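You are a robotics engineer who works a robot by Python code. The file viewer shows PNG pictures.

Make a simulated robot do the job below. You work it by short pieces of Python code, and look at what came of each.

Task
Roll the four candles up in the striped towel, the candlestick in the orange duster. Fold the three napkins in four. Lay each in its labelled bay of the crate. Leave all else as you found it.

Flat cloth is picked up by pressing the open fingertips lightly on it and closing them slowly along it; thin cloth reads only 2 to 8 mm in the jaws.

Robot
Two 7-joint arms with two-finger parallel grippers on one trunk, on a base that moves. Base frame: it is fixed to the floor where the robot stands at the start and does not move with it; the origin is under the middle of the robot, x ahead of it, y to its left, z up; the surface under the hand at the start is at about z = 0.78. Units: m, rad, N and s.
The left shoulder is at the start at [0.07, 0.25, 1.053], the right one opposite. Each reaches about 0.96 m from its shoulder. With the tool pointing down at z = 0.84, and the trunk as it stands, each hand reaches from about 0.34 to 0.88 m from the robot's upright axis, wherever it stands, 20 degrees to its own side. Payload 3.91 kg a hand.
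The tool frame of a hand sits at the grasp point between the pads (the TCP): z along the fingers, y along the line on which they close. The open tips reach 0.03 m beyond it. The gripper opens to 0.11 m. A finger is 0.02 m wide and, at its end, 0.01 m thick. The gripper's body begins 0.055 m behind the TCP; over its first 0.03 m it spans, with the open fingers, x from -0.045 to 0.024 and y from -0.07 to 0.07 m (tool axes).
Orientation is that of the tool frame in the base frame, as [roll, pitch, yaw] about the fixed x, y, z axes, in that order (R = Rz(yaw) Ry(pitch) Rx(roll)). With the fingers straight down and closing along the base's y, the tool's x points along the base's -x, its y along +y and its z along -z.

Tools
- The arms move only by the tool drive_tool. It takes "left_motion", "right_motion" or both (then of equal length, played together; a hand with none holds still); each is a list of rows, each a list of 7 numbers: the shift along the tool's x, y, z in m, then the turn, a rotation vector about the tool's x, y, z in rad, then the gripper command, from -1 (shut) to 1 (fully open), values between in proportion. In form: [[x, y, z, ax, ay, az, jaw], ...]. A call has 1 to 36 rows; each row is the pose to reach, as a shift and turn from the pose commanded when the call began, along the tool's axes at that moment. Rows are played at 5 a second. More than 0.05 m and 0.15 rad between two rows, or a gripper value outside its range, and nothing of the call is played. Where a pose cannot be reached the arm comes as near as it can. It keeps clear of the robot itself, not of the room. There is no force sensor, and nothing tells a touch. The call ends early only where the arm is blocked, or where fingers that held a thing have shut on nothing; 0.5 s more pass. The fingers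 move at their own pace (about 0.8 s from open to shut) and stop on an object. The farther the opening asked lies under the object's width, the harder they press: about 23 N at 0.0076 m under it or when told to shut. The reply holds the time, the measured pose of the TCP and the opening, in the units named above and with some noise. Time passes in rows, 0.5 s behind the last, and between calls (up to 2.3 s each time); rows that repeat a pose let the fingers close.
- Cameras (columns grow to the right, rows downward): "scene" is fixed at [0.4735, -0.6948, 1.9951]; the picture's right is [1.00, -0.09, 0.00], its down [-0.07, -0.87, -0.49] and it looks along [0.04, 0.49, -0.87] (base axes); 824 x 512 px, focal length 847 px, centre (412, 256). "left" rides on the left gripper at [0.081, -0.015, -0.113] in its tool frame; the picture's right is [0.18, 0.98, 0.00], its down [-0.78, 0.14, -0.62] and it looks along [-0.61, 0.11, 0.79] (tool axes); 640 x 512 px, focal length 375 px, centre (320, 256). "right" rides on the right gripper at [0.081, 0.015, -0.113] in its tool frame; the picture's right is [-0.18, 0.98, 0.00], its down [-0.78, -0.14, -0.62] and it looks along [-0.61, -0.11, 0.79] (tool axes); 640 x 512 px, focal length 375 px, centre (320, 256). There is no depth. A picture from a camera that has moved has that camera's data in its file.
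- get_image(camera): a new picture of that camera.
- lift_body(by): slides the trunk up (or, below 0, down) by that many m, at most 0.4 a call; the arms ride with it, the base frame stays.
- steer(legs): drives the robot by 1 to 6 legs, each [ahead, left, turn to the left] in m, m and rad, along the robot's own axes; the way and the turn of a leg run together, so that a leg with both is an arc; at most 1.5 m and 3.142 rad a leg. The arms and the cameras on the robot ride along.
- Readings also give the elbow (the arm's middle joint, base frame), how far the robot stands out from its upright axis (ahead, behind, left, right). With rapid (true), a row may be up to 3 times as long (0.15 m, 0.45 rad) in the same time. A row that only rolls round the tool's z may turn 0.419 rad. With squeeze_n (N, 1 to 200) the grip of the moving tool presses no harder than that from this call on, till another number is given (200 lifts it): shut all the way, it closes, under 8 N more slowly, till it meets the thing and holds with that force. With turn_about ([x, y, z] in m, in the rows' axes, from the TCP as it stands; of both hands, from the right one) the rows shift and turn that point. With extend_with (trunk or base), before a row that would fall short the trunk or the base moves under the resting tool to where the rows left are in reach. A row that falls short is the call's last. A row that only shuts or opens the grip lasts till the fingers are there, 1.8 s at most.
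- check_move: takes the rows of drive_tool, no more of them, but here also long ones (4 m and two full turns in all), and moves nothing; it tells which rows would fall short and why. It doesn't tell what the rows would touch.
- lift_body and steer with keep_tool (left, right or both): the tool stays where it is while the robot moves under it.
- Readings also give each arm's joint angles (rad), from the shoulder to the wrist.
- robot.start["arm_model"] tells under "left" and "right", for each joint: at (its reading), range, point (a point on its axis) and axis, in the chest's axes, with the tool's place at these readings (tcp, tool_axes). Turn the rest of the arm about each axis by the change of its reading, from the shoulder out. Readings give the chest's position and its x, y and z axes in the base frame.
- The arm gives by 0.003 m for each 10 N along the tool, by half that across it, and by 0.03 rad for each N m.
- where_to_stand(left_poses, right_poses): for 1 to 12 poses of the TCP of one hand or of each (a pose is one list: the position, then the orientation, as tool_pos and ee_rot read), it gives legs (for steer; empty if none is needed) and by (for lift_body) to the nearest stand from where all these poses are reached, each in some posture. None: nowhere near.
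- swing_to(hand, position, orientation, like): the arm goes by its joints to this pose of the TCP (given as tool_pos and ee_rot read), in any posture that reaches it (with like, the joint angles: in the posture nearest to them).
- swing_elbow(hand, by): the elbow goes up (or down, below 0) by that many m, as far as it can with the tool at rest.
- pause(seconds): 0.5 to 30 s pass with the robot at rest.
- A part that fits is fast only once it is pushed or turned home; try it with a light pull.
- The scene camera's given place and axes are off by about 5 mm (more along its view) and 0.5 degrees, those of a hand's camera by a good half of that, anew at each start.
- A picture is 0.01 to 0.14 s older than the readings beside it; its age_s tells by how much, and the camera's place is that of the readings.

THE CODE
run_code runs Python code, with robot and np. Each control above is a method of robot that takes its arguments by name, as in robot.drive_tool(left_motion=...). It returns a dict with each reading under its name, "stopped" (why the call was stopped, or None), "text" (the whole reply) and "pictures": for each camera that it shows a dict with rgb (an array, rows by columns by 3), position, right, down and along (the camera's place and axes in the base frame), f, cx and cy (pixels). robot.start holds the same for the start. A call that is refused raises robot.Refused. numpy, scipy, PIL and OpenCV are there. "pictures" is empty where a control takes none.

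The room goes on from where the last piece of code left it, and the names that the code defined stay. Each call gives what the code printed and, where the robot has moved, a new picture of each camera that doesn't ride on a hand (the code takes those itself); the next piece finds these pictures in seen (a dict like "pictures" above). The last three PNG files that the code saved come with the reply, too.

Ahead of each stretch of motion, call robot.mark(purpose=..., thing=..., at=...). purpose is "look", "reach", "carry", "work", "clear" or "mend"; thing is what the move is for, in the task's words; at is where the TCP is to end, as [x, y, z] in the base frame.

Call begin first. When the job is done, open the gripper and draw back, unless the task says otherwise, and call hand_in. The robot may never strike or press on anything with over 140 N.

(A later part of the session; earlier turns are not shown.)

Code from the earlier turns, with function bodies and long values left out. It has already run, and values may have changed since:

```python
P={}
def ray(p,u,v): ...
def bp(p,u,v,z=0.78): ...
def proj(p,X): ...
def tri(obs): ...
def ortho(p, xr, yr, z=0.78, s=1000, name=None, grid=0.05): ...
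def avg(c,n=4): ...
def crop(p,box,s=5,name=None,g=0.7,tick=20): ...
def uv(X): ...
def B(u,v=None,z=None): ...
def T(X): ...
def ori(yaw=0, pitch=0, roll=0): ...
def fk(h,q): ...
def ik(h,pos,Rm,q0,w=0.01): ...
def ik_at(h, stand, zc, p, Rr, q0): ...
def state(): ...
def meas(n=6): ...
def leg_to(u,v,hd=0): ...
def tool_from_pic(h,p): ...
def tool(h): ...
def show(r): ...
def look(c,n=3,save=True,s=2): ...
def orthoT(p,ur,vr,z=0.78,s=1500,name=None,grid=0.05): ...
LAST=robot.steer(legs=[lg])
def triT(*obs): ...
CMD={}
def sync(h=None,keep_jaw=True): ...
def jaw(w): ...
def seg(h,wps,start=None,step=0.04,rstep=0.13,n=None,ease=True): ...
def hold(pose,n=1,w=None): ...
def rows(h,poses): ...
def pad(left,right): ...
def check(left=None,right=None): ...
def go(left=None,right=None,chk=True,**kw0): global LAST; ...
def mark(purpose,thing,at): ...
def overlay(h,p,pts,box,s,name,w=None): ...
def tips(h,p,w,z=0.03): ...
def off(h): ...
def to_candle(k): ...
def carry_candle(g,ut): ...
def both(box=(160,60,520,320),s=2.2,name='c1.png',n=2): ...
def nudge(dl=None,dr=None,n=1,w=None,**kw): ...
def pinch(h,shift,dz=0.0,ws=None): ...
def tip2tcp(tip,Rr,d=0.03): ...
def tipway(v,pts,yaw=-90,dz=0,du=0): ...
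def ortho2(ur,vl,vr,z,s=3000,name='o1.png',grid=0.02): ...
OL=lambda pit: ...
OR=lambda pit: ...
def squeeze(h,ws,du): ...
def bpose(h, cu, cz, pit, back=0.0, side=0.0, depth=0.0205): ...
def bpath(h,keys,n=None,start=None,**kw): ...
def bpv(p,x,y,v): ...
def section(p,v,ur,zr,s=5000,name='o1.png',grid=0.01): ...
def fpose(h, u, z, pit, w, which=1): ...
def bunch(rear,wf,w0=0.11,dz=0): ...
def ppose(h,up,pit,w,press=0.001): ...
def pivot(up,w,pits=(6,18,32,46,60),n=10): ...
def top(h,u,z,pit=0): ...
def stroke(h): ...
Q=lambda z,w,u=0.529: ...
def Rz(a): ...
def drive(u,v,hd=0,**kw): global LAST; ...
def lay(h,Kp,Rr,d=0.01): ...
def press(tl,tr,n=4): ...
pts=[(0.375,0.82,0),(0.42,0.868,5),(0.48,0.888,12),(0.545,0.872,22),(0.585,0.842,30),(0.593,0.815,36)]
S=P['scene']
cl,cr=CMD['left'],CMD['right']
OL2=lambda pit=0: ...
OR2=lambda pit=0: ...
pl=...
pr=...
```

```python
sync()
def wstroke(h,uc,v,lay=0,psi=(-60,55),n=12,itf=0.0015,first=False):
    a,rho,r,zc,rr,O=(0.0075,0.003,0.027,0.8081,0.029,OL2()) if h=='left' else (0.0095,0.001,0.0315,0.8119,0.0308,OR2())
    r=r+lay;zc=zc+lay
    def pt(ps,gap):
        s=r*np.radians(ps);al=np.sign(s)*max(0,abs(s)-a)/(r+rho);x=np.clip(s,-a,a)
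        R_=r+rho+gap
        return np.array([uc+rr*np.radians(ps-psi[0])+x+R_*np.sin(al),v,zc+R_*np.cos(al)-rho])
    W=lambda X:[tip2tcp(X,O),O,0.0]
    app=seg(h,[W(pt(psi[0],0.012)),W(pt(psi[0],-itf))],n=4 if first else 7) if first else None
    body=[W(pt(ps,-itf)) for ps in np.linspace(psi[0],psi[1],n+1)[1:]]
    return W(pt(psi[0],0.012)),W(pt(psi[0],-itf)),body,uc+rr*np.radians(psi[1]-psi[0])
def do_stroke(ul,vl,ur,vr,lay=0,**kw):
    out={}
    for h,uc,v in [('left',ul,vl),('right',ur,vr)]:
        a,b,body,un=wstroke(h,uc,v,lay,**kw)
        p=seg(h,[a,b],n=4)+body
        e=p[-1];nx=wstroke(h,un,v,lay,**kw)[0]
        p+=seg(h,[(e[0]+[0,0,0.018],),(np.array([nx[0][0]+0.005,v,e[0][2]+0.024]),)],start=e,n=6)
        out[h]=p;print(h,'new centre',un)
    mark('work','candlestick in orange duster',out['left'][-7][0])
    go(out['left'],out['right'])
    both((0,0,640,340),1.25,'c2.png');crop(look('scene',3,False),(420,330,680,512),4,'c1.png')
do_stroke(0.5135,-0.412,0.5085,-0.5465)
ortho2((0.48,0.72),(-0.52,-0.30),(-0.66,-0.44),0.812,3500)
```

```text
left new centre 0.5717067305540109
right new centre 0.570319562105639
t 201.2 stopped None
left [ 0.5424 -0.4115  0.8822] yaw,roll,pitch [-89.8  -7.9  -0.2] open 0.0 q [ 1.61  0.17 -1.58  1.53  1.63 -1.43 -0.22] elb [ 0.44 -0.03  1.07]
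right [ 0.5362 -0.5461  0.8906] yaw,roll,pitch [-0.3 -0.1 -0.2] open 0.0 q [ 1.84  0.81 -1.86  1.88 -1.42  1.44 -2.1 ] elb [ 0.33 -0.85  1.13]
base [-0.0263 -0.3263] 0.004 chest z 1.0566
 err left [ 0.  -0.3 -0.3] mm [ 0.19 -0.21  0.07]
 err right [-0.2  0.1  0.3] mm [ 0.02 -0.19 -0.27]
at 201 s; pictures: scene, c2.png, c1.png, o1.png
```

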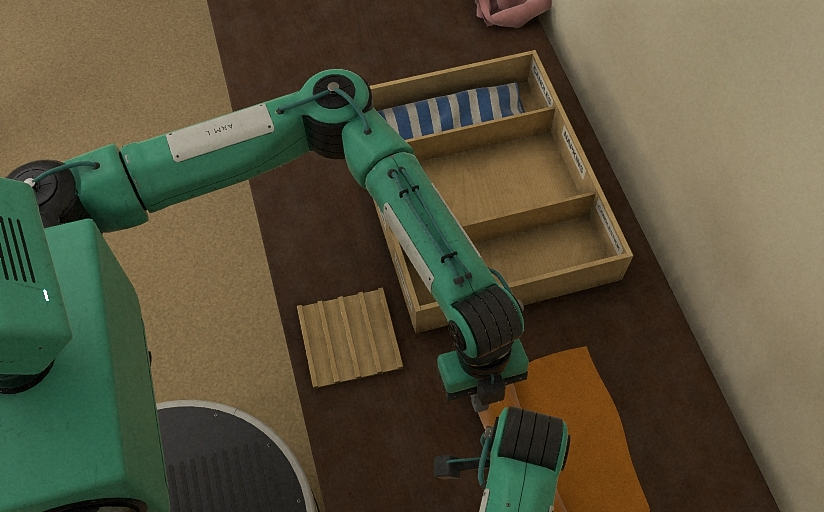

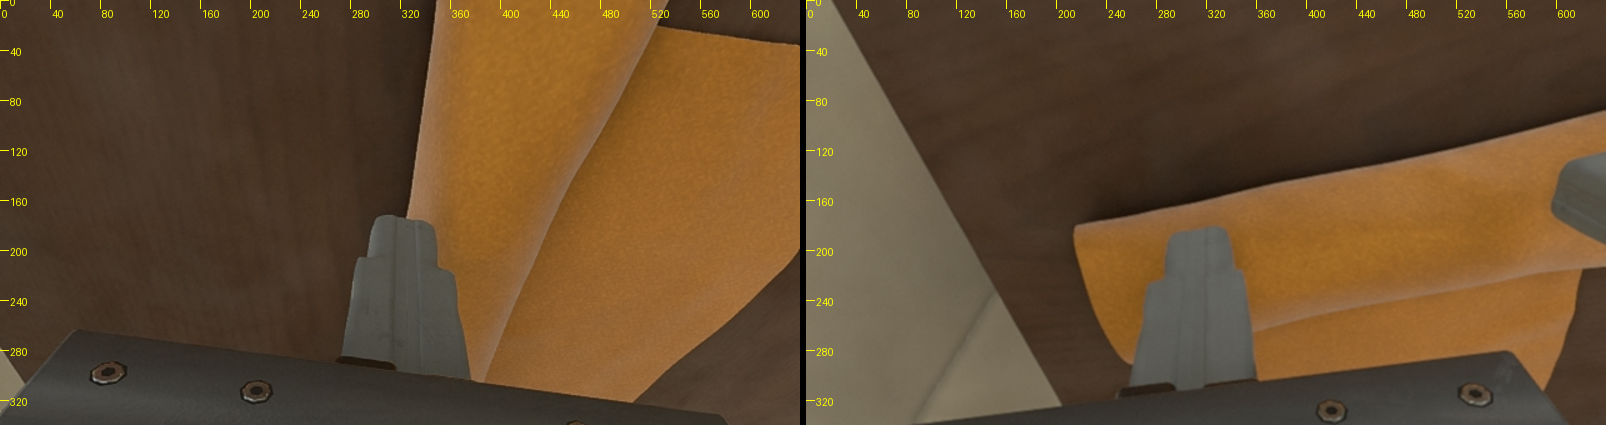

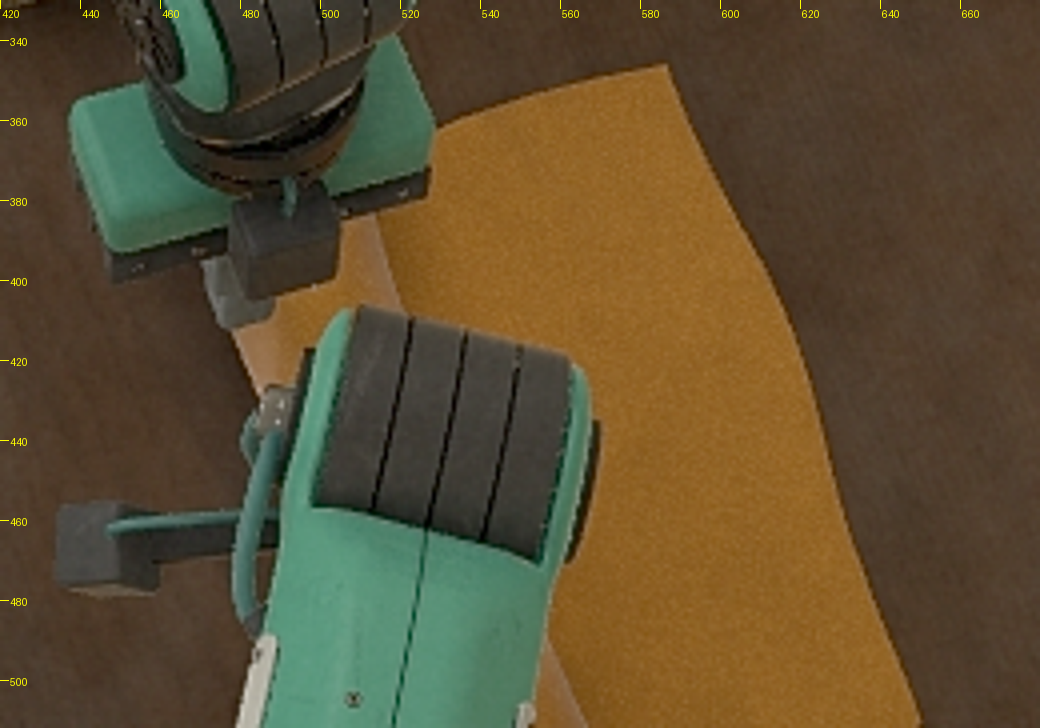

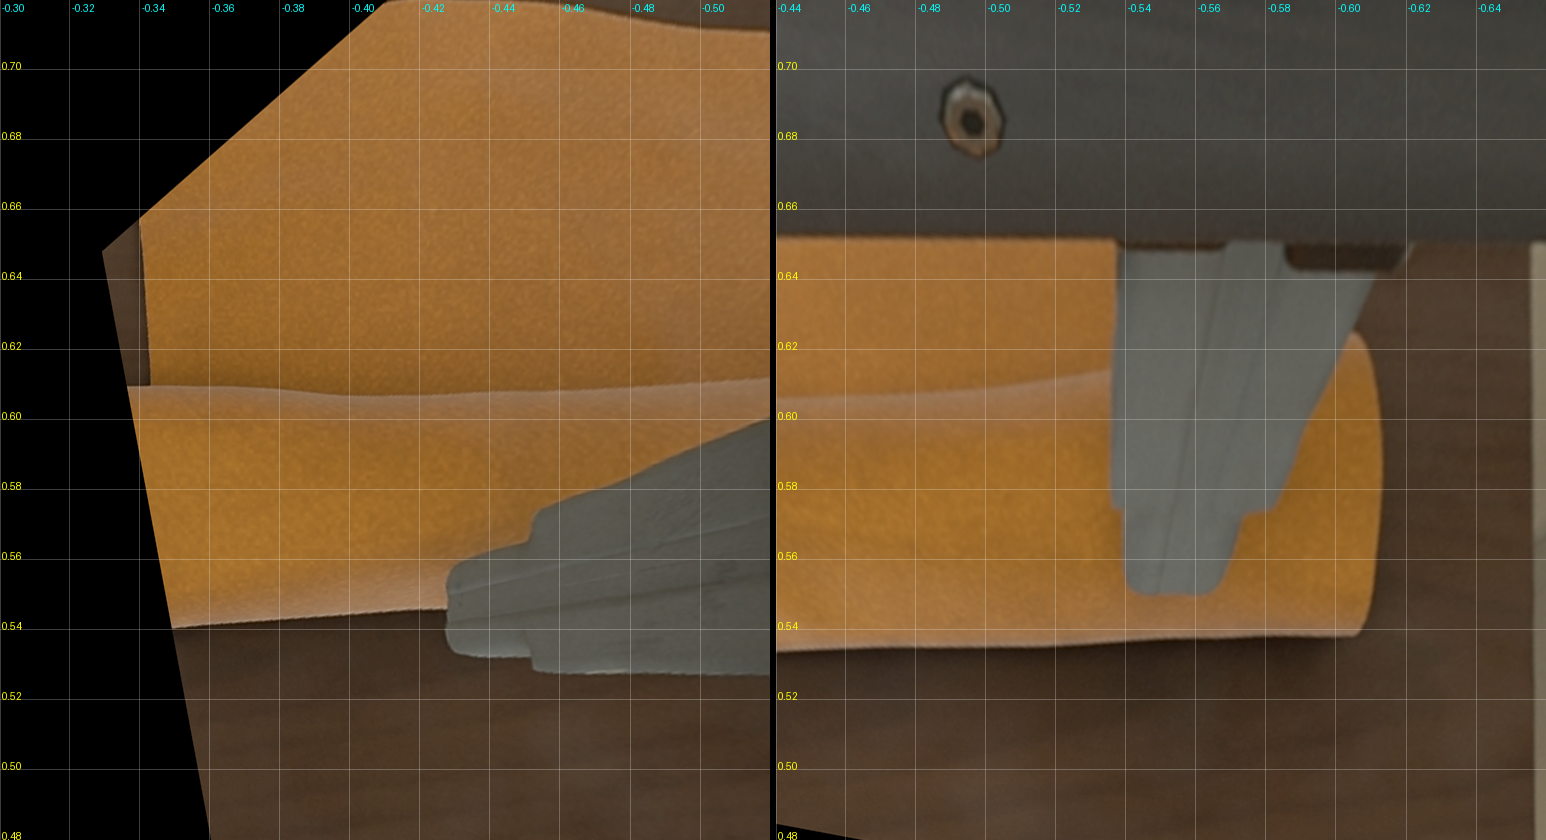

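```python
do_stroke(0.574,-0.411,0.573,-0.546,lay=0.0007)
ortho2((0.54,0.78),(-0.52,-0.30),(-0.66,-0.44),0.812,3500)
```

```text
left new centre 0.6322067305540109
right new centre 0.6348195621056391
t 206.1 stopped None
left [ 0.6024 -0.4099  0.8841] yaw,roll,pitch [-89.8  -7.9  -0.3] open 0.0 q [ 1.6   0.12 -1.57  1.31  1.64 -1.45 -0.38] elb [ 0.44 -0.05  1.07]
right [ 0.6002 -0.5458  0.8922] yaw,roll,pitch [-0.3 -0.1 -0.1] open 0.0 q [ 1.82  0.71 -1.85  1.65 -1.4   1.44 -2.23] elb [ 0.35 -0.82  1.13]
base [-0.0263 -0.3263] 0.004 chest z 1.0566
 err left [0.2 0.4 0.6] mm [ 0.18 -0.27  0.07]
 err right [ 0.1 -0.   0.9] mm [ 0.04 -0.16 -0.27]
at 206 s; pictures: scene, c2.png, c1.png, o1.png
```

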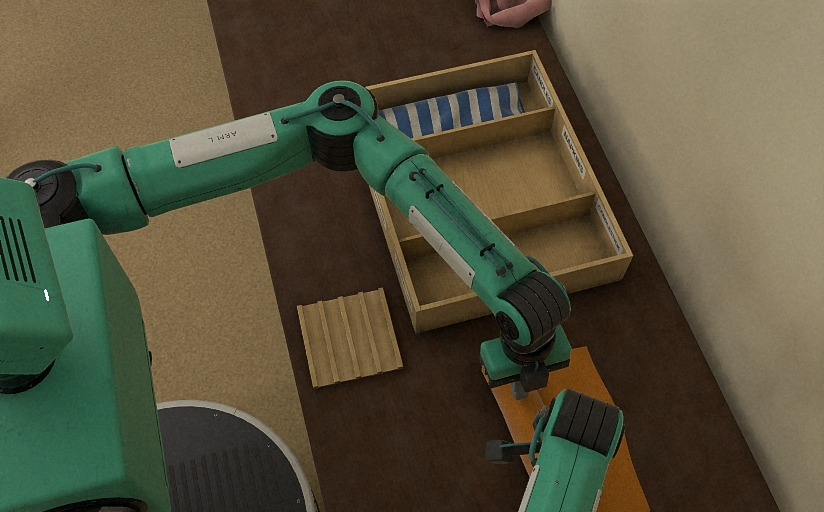

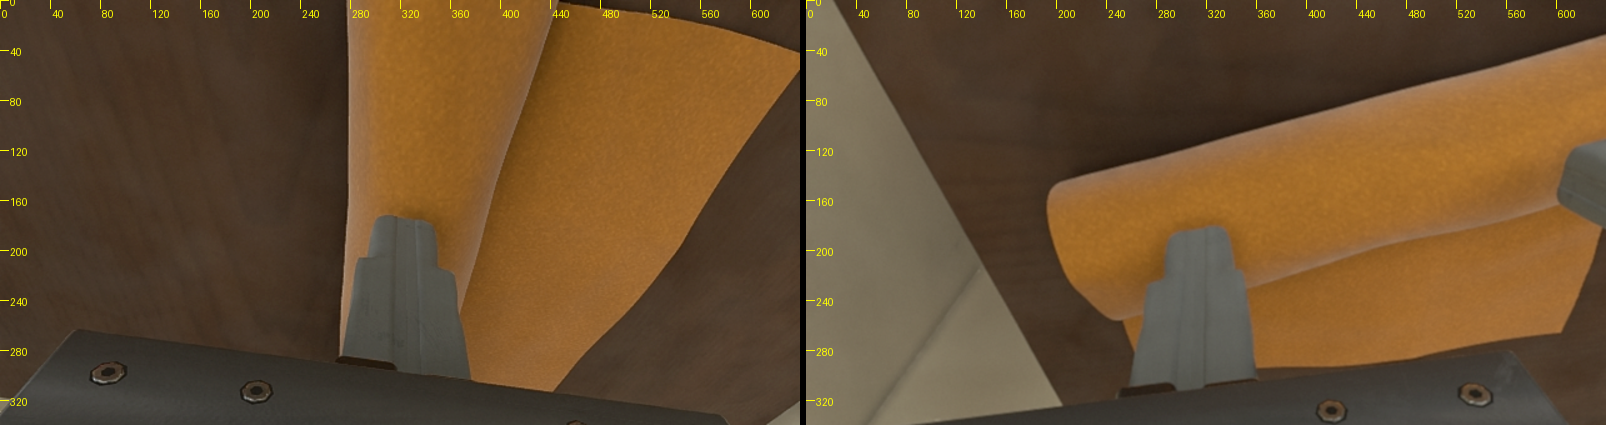

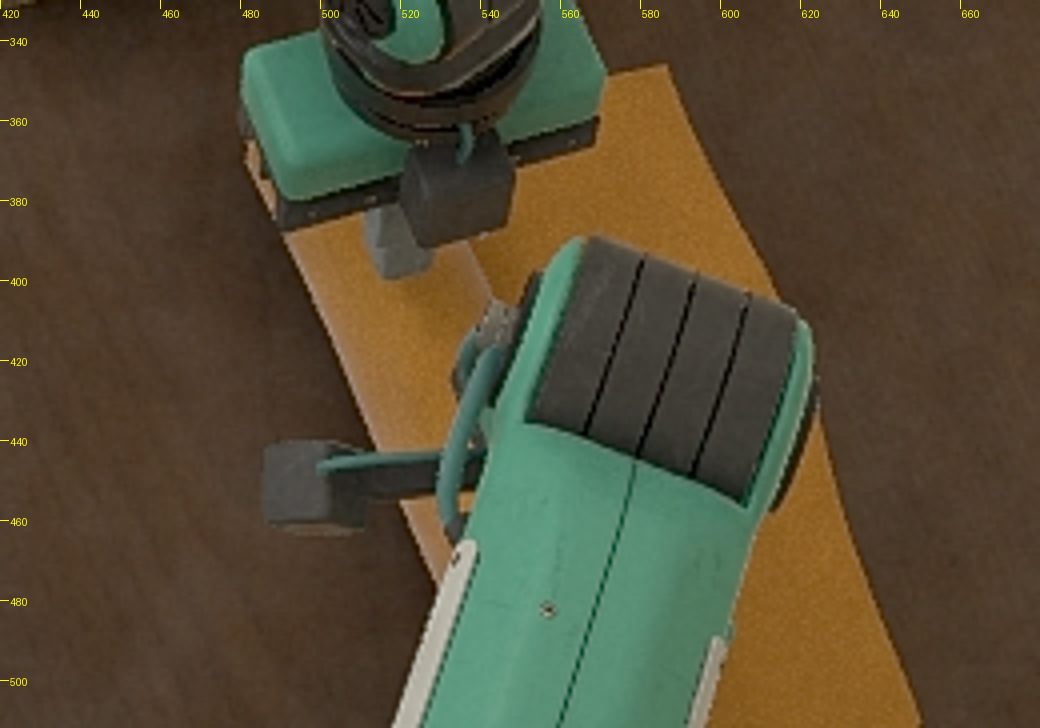

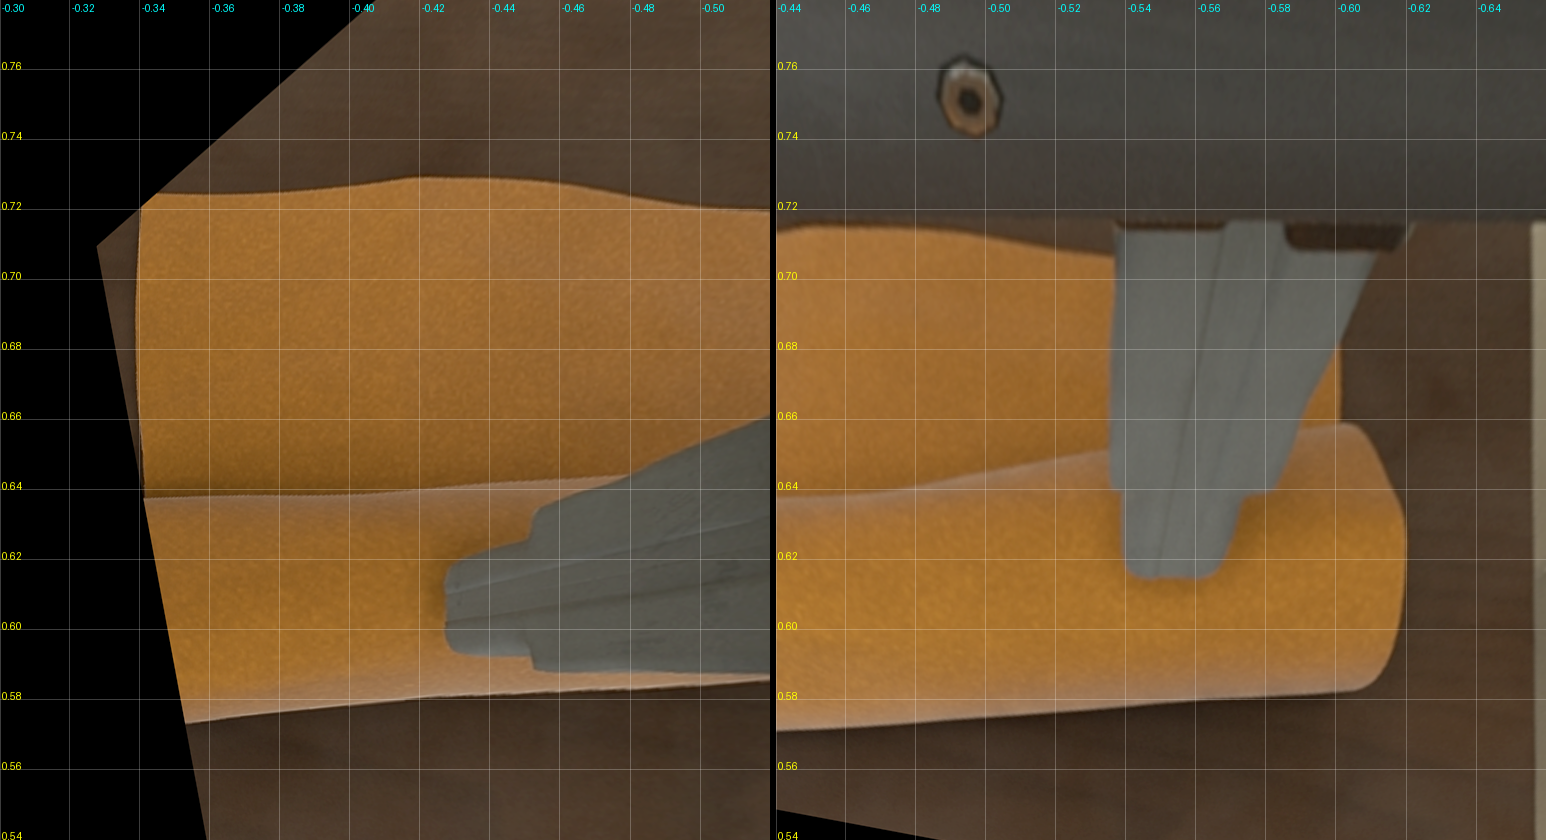

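```python
do_stroke(0.609,-0.409,0.614,-0.5445,lay=0.0012,itf=0.0025,n=14)
ortho2((0.56,0.80),(-0.52,-0.30),(-0.66,-0.44),0.812,3500)
```

```text
left new centre 0.6672067305540109
right new centre 0.6758195621056391
t 211.3 stopped None
left [ 0.6374 -0.4078  0.8841] yaw,roll,pitch [-89.8  -7.9  -0.3] open 0.0 q [ 1.61  0.08 -1.58  1.17  1.67 -1.45 -0.48] elb [ 0.44 -0.06  1.07]
right [ 0.6409 -0.5446  0.8922] yaw,roll,pitch [-0.3 -0.1 -0.2] open 0.0 q [ 1.8   0.64 -1.85  1.49 -1.38  1.45 -2.32] elb [ 0.37 -0.8   1.13]
base [-0.0263 -0.3263] 0.004 chest z 1.0558
 err left [0.6 0.3 0.5] mm [ 0.18 -0.26  0.07]
 err right [ 0.3 -0.3  1. ] mm [ 0.03 -0.17 -0.29]
at 211 s; pictures: scene, c2.png, c1.png, o1.png
```

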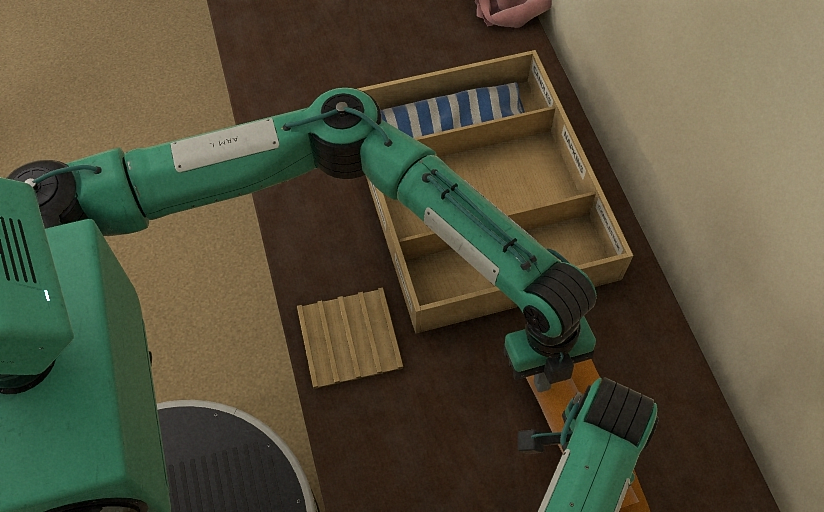

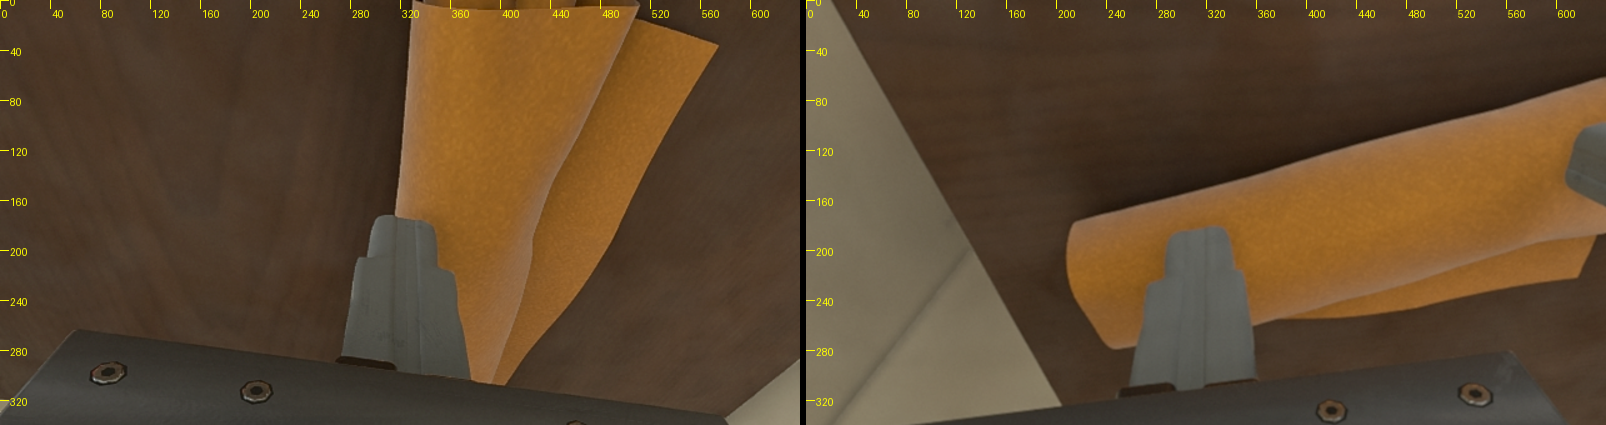

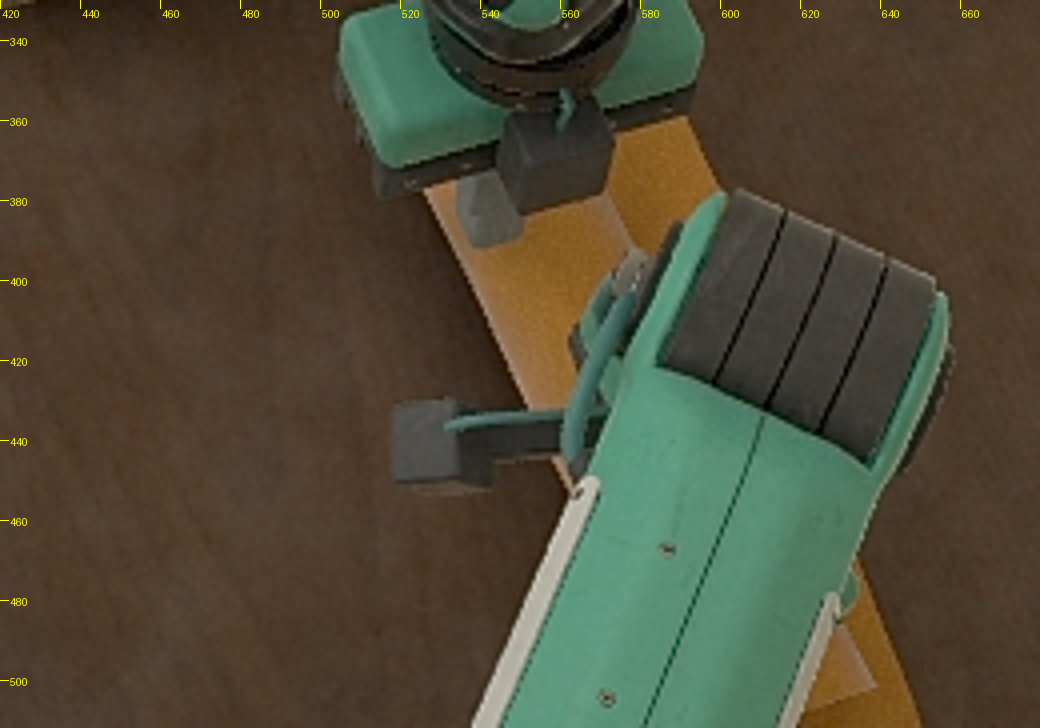

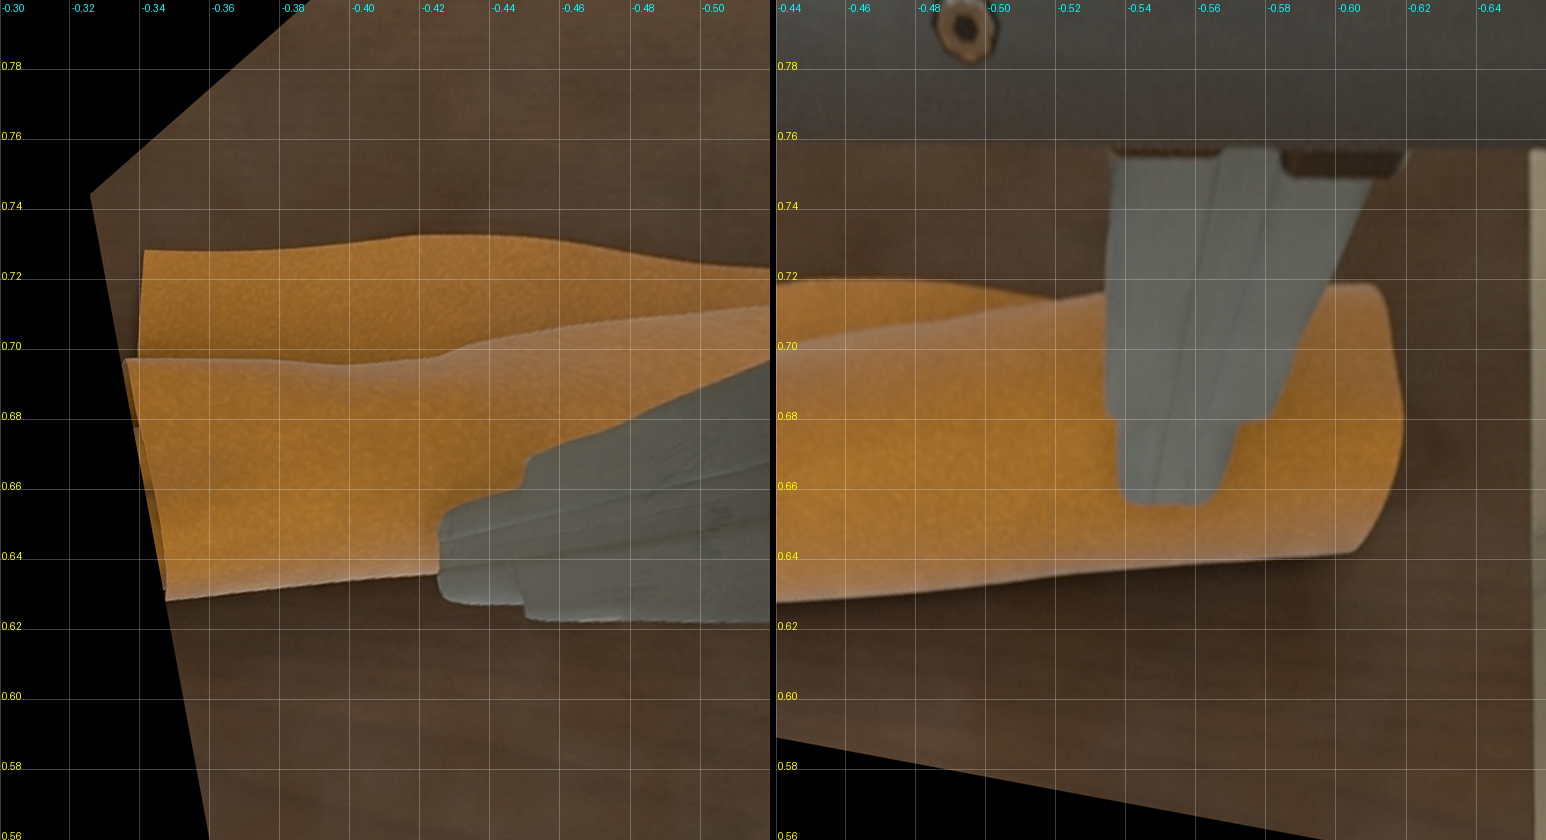

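```python
out={}
for h,uc,v in [('left',0.665,-0.406),('right',0.675,-0.541)]:
    a,b,body,un=wstroke(h,uc,v,0.0015,psi=(-60,58),itf=0.0025,n=14)
    out[h]=seg(h,[a,b],n=4)+body
el,er=out['left'][-1],out['right'][-1]
pl=out['left']+seg('left',[(el[0]+[0,0,0.03],),((0.68,-0.30,0.97),ori(-70),0.02),((0.52,-0.02,1.02),ori(-20),0.04)],start=el,n=15)
pr=out['right']+seg('right',[(er[0]+[0,0,0.03],),((0.745,-0.53,0.91),ori(-25),0.03),((0.73,-0.472,0.905),ori(-85),0.085)],start=er,n=15)
print(len(pl),check(pl,pr))
mark('work','candlestick in orange duster',el[0])
go(pl[:18],pr[:18])
mark('reach','candlestick in orange duster',pr[-1][0])
go(pl[18:],pr[18:])
look('right');crop(look('scene',3,False),(480,300,740,512),4,'c1.png')
orthoT(P['right'],(0.62,0.84),(-0.66,-0.34),z=0.812,s=3500,name='o1.png',grid=0.02)
```

```text
33 every row is in reach
t 215.4 stopped None
left [ 0.752  -0.4009  0.8601] yaw,roll,pitch [-90.   -7.9  -0.3] open 0.0 q [ 1.56 -0.23 -1.53  0.37  1.64 -1.49 -0.98] elb [ 0.43 -0.18  1.05]
right [ 0.7681 -0.5414  0.8672] yaw,roll,pitch [-0.3 -0.   0. ] open 0.0 q [ 1.67  0.35 -1.81  0.84 -1.37  1.48 -2.66] elb [ 0.43 -0.69  1.09]
base [-0.0263 -0.3263] 0.004 chest z 1.0558
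 err left [1.7 0.1 0.8] mm [ 0.15 -0.3   0.03]
 err right [-0.1 -0.7  0.1] mm [ 0.09 -0.03 -0.25]
t 219.7 stopped None
left [ 0.5173 -0.0193  1.0209] yaw,roll,pitch [-19.8  -0.1  -0.3] open 0.04 q [ 1.89  0.98 -1.57  1.84  1.81 -1.77  0.54] elb [0.27 0.25 1.13]
right [ 0.73   -0.4723  0.9058] yaw,roll,pitch [-84.9  -0.6  -0.3] open 0.0853 q [ 1.78  0.33 -1.88  1.03 -1.28  1.47 -0.99] elb [ 0.42 -0.68  1.13]
base [-0.0263 -0.3263] 0.004 chest z 1.0565
 err left [-2.6  0.8  0.8] mm [ 0.04 -0.32  0.16]
 err right [-0.6 -0.4  0.2] mm [-0.46 -0.19  0.2 ]
at 220 s; pictures: scene, right.png, c1.png, o1.png
```

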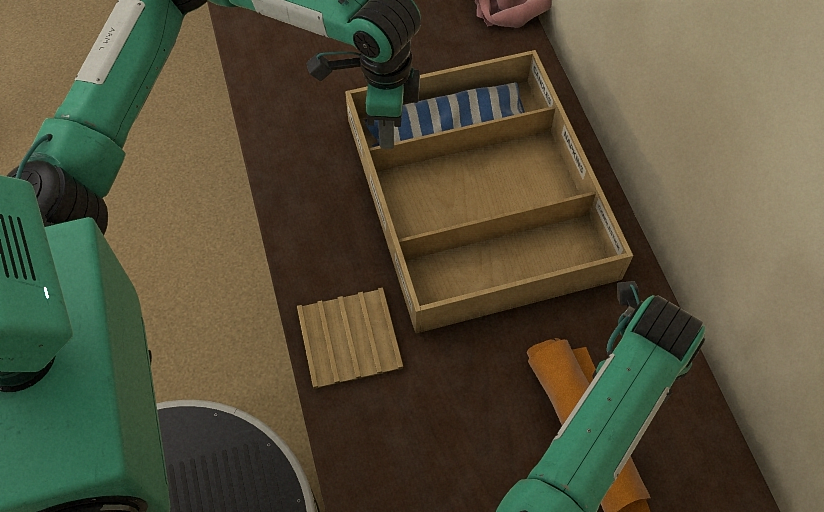

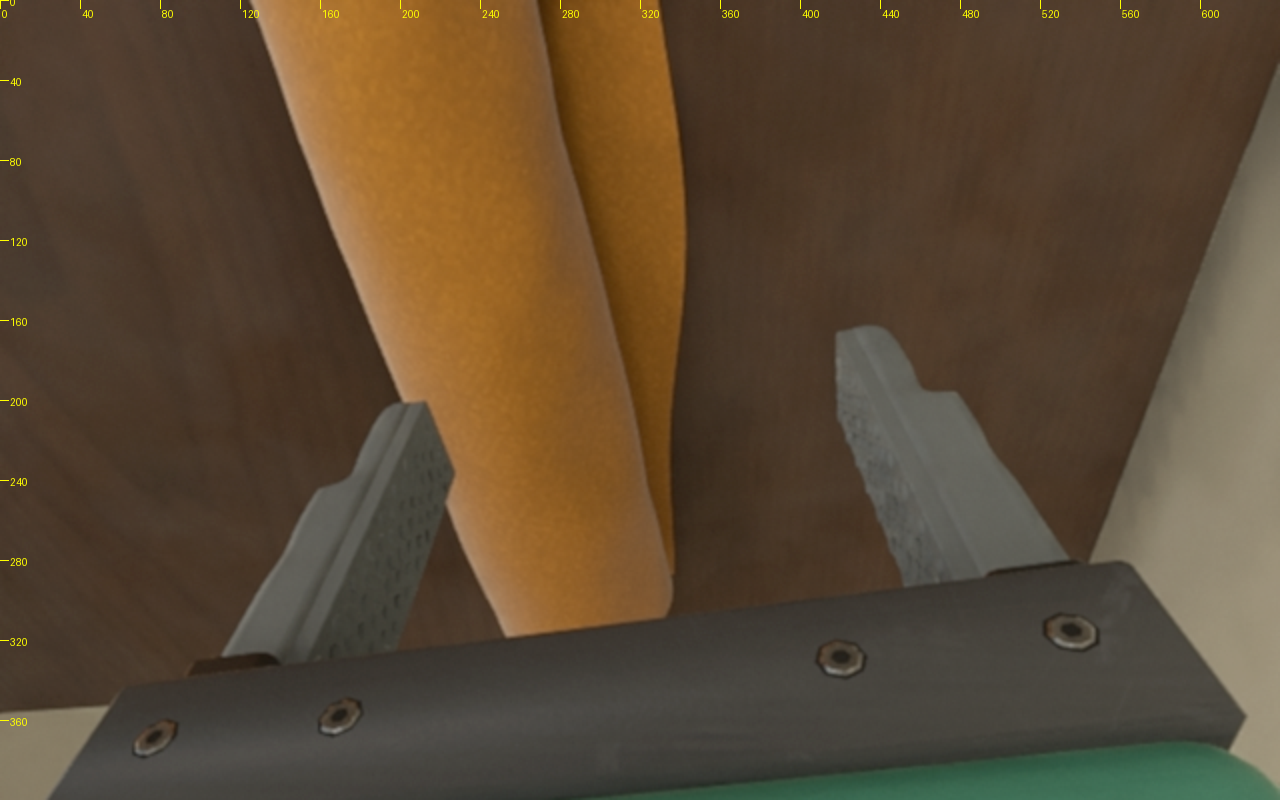

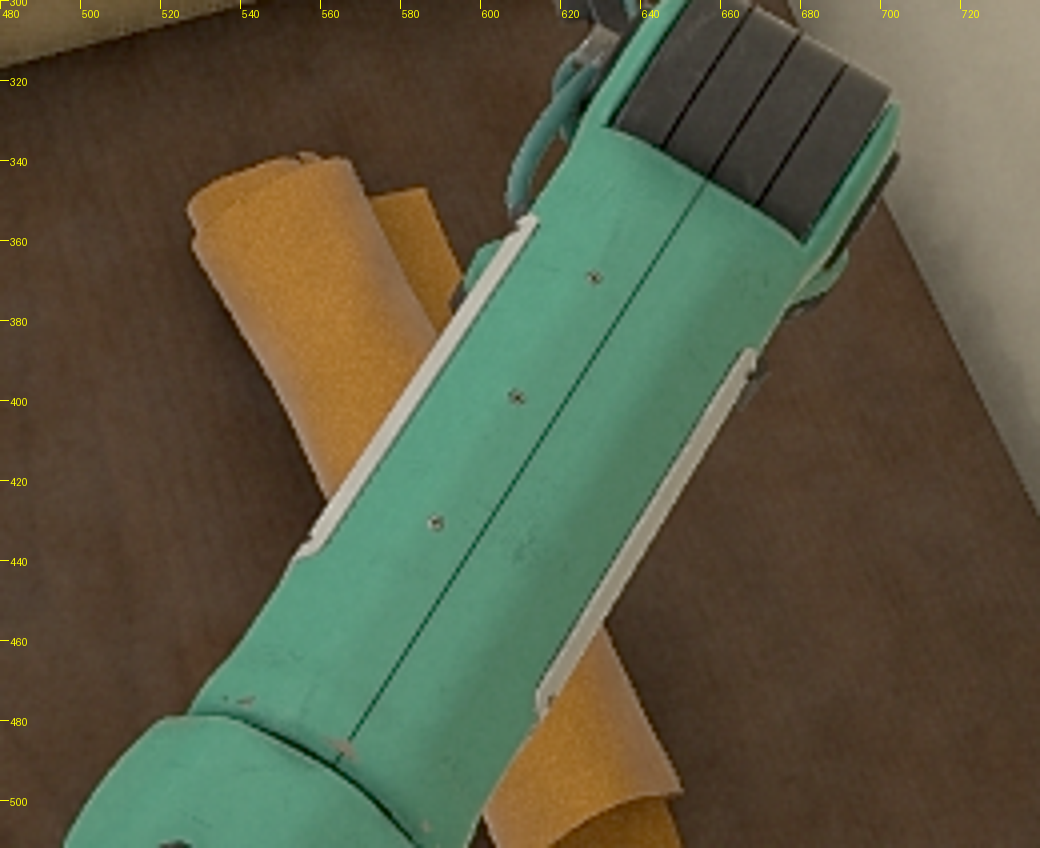

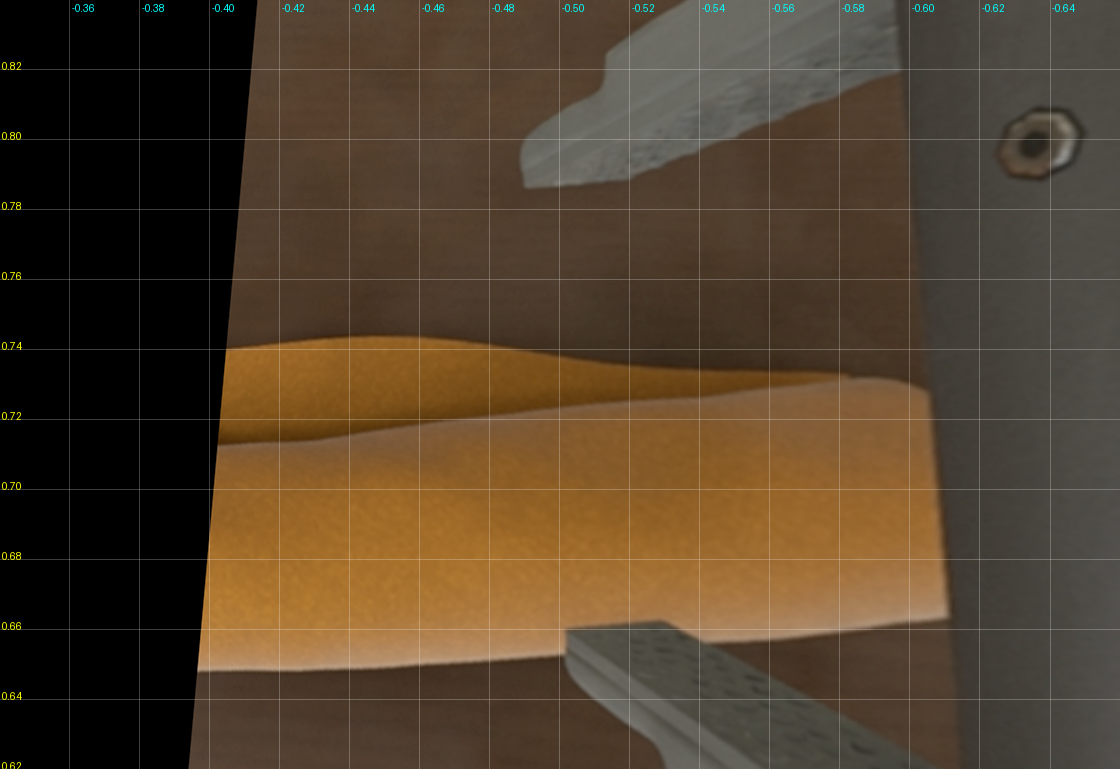

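```python
S=P['scene'];print([T(bp(S,*px,z)) for px,z in [((545,341),0.84),((635,501),0.84),((586,347),0.782)]])
sync()
C=np.array([0.686,-0.471,0.811]);YW=-85.5
def gp(pit,over,side,w,C=C,yw=YW):
    Rr=Rz(yw+90)*ori(-90,pit);zt=T(Rr.apply([0,0,1]));yt=T(Rr.apply([0,1,0]))
    return [C+zt*(over-0.03)+yt*side,Rr,w]
pr=seg('right',[gp(-18,-0.045,0.005,0.086),gp(-20,0.011,0.006,0.086)],step=0.02)
pr+=[gp(-20,0.012,0.004,0.074),gp(-20,0.014,0.002,0.062),gp(-20,0.016,0,0.05),gp(-20,0.018,0,0.04),gp(-20,0.018,0,0.0),gp(-20,0.018,0,0.0),gp(-20,0.018,0,0.0)]
mark('reach','candlestick in orange duster',pr[-1][0])
go(right=pr,squeeze_n=30)
look('right');crop(look('scene',3,False),(480,300,740,512),4,'c1.png')
```

```text
[array([ 0.6616, -0.3358,  0.84  ]), array([ 0.6959, -0.5898,  0.84  ]), array([ 0.7358, -0.341 ,  0.782 ])]
t 223.5 stopped None
left [ 0.5172 -0.0198  1.0208] yaw,roll,pitch [-19.8  -0.1  -0.3] open 0.04 q [ 1.89  0.98 -1.57  1.84  1.81 -1.77  0.54] elb [0.27 0.25 1.13]
right [ 0.6817 -0.4708  0.8235] yaw,roll,pitch [-86.1   1.4 -19.9] open 0.0302 q [ 1.78  0.51 -2.01  1.55 -1.69  1.04 -0.54] elb [ 0.4  -0.75  1.12]
base [-0.0263 -0.3263] 0.004 chest z 1.0564
 err left [-0.1 -0.4 -0.1] mm [-0.01  0.   -0.02]
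 err right [-0.7  0.3  0.5] mm [ 0.1   0.1  -0.27]
at 224 s; pictures: scene, right.png, c1.png
```

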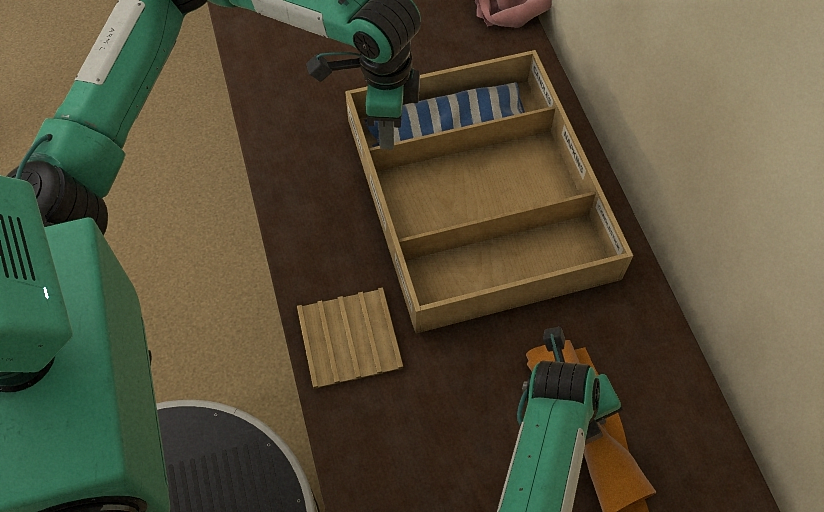

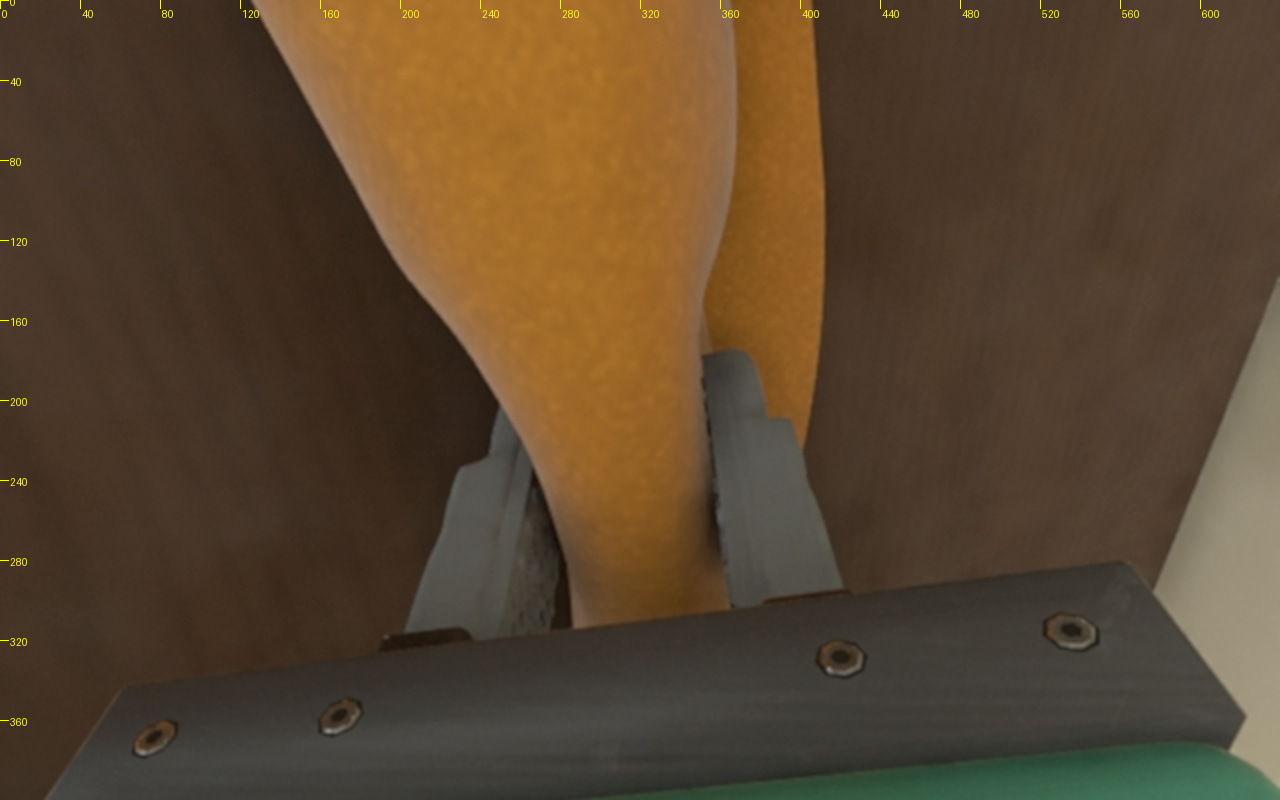

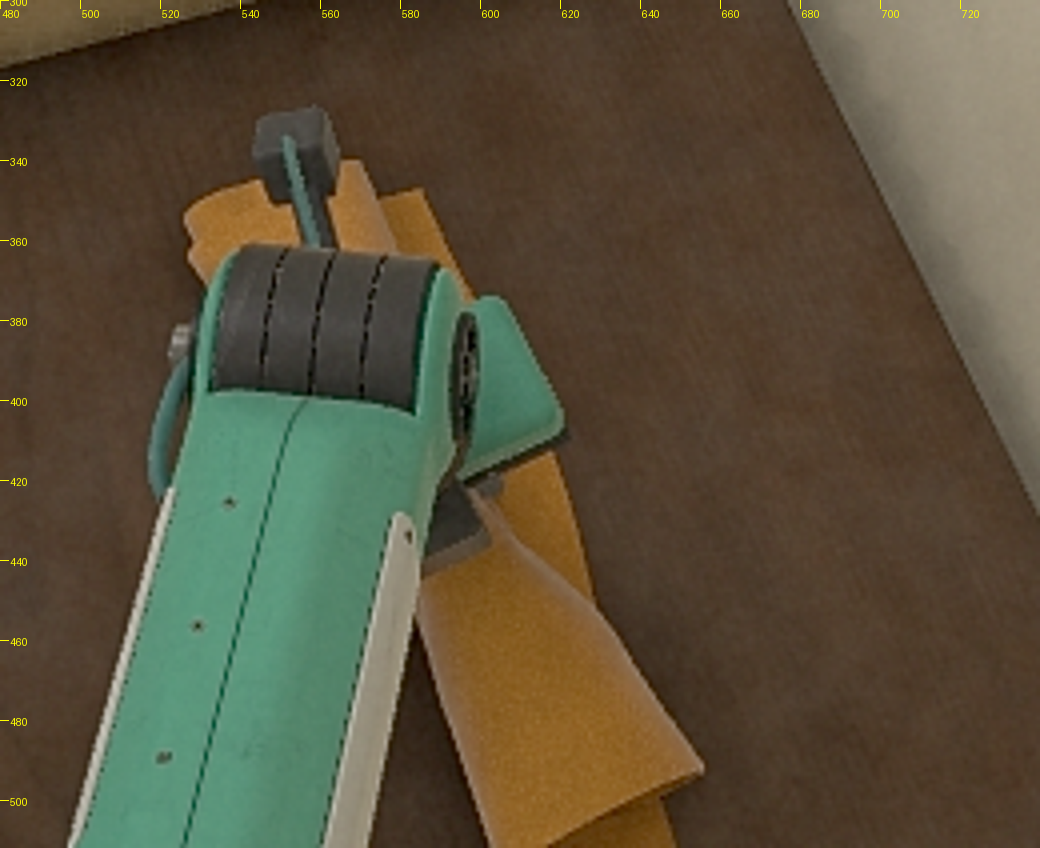

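```python
import inspect
print(CMD)
look('right',1,'r.png') if False else None
```

```text
{'left': [array([ 0.5174, -0.0192,  1.0208]), Rotation.from_matrix(array([[-0.9884,  0.1516,  0.0053],
                            [ 0.1516,  0.9884,  0.0017],
                            [-0.005 ,  0.0025, -1.    ]])), 0.04], 'right': [array([ 0.6819, -0.4713,  0.8223]), Rotation.from_matrix(array([[-0.2692,  0.905 ,  0.3294],
                            [ 0.9631,  0.2529,  0.0921],
                            [-0.    ,  0.342 , -0.9397]])), 0.0]}
at 224 s; pictures: none, as the robot has not moved
```

```python
look('scene',3,True,1.6);look('right',2,True,1.6)
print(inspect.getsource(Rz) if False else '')
print(LAST['text'])
```

```text
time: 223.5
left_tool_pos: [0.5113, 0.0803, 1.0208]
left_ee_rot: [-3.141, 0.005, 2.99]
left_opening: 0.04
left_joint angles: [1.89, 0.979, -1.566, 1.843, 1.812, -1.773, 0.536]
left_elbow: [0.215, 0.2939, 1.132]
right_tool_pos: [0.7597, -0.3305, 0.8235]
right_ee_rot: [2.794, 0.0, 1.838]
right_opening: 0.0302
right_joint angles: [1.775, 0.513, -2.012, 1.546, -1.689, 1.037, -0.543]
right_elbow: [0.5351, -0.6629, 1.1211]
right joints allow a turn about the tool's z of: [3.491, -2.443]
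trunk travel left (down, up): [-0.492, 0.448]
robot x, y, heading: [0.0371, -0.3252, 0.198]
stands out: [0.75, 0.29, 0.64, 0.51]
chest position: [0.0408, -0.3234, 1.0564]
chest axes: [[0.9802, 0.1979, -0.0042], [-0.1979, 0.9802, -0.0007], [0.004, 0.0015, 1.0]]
at 224 s; pictures: scene.png, right.png
```

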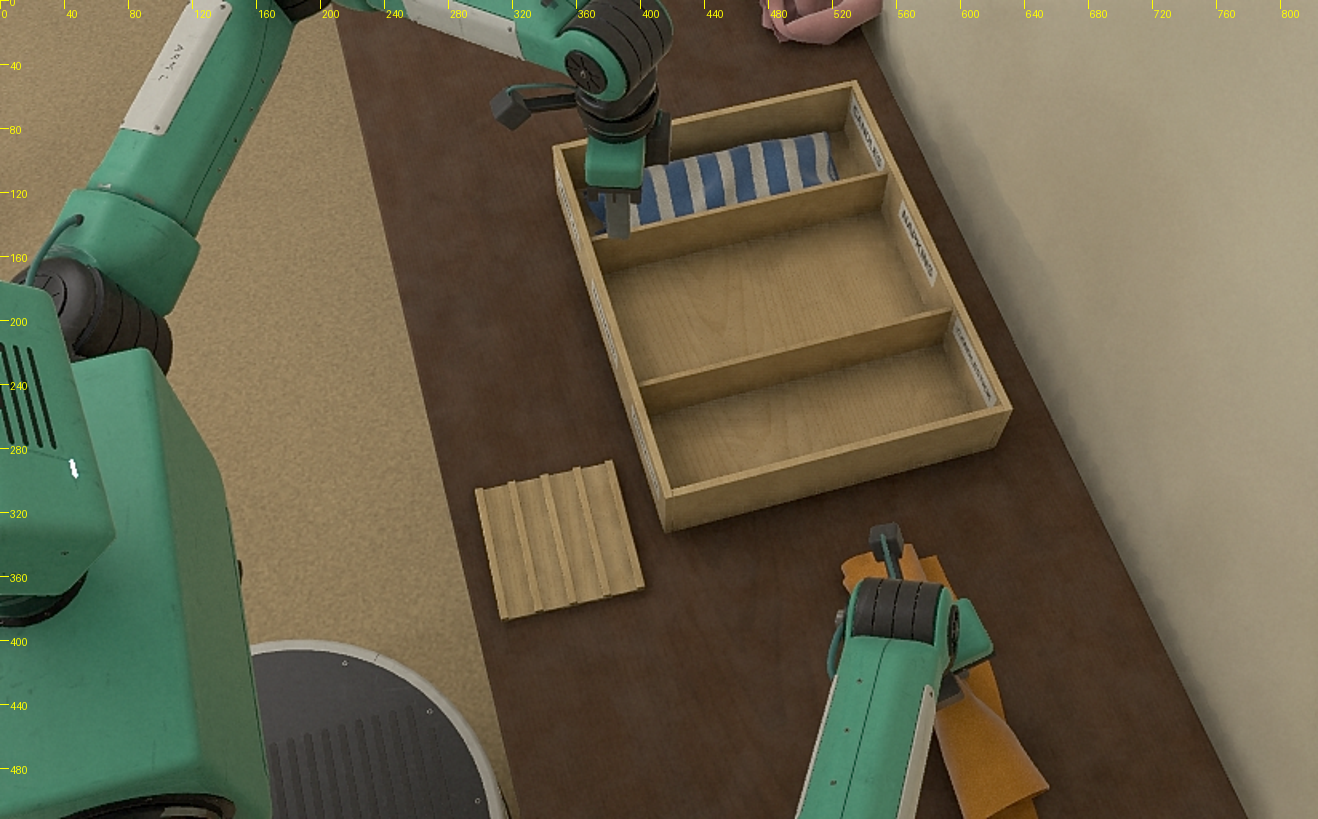

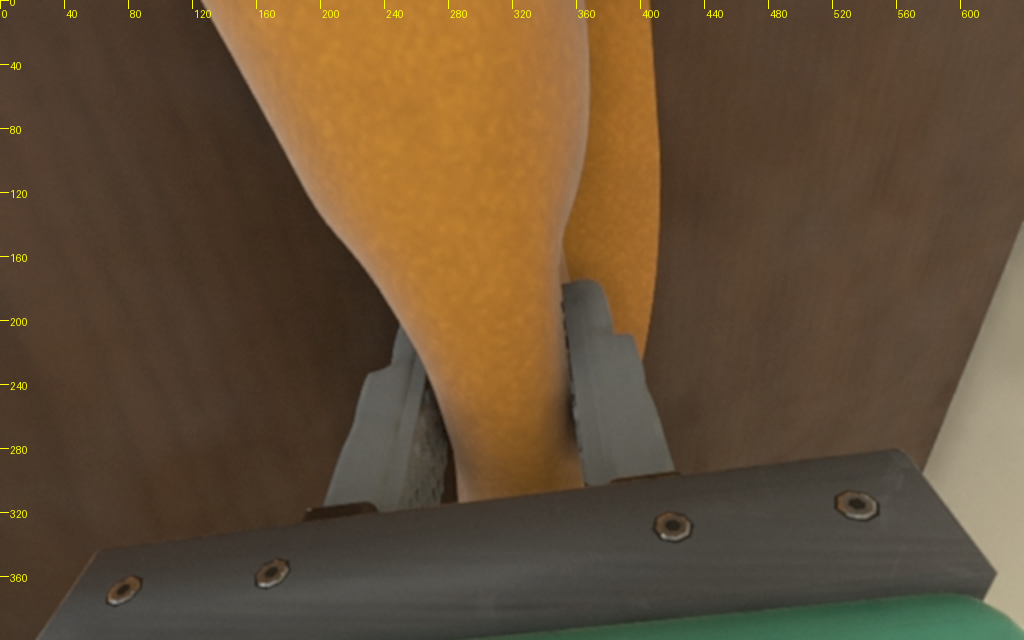

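```python
mark('carry','candlestick rolled in the orange duster',(0.664,-0.186,0.83))
C2=C+np.array([0.006,0,0.012])
w1=gp(-8,0.018,0,0.0,C=C2)
w2=gp(0,0.018,0,0.0,C=C+np.array([0.008,0,0.06]))
pr=seg('right',[w1,w2],step=0.012,rstep=0.06)
print(len(pr))
go(None,pr)
look('scene',2,True,1.6);look('right',2,True,1.6);look('left',2,True,1.6)
```

```text
9
t 225.9 stopped None
left [ 0.5176 -0.0197  1.0214] yaw,roll,pitch [-19.8  -0.1  -0.3] open 0.04 q [ 1.89  0.98 -1.57  1.84  1.81 -1.77  0.54] elb [0.27 0.25 1.13]
right [ 0.6945 -0.4704  0.8842] yaw,roll,pitch [-85.9   0.1   0.3] open 0.0302 q [ 1.79  0.4  -1.92  1.22 -1.29  1.41 -0.88] elb [ 0.41 -0.71  1.13]
base [-0.0263 -0.3263] 0.004 chest z 1.0569
 err left [ 0.3 -0.4  0.5] mm [-0.    0.01 -0.02]
 err right [-0.1 -0.   0.5] mm [ 0.14  0.36 -0.32]
at 226 s; pictures: scene, scene.png, right.png, left.png
```

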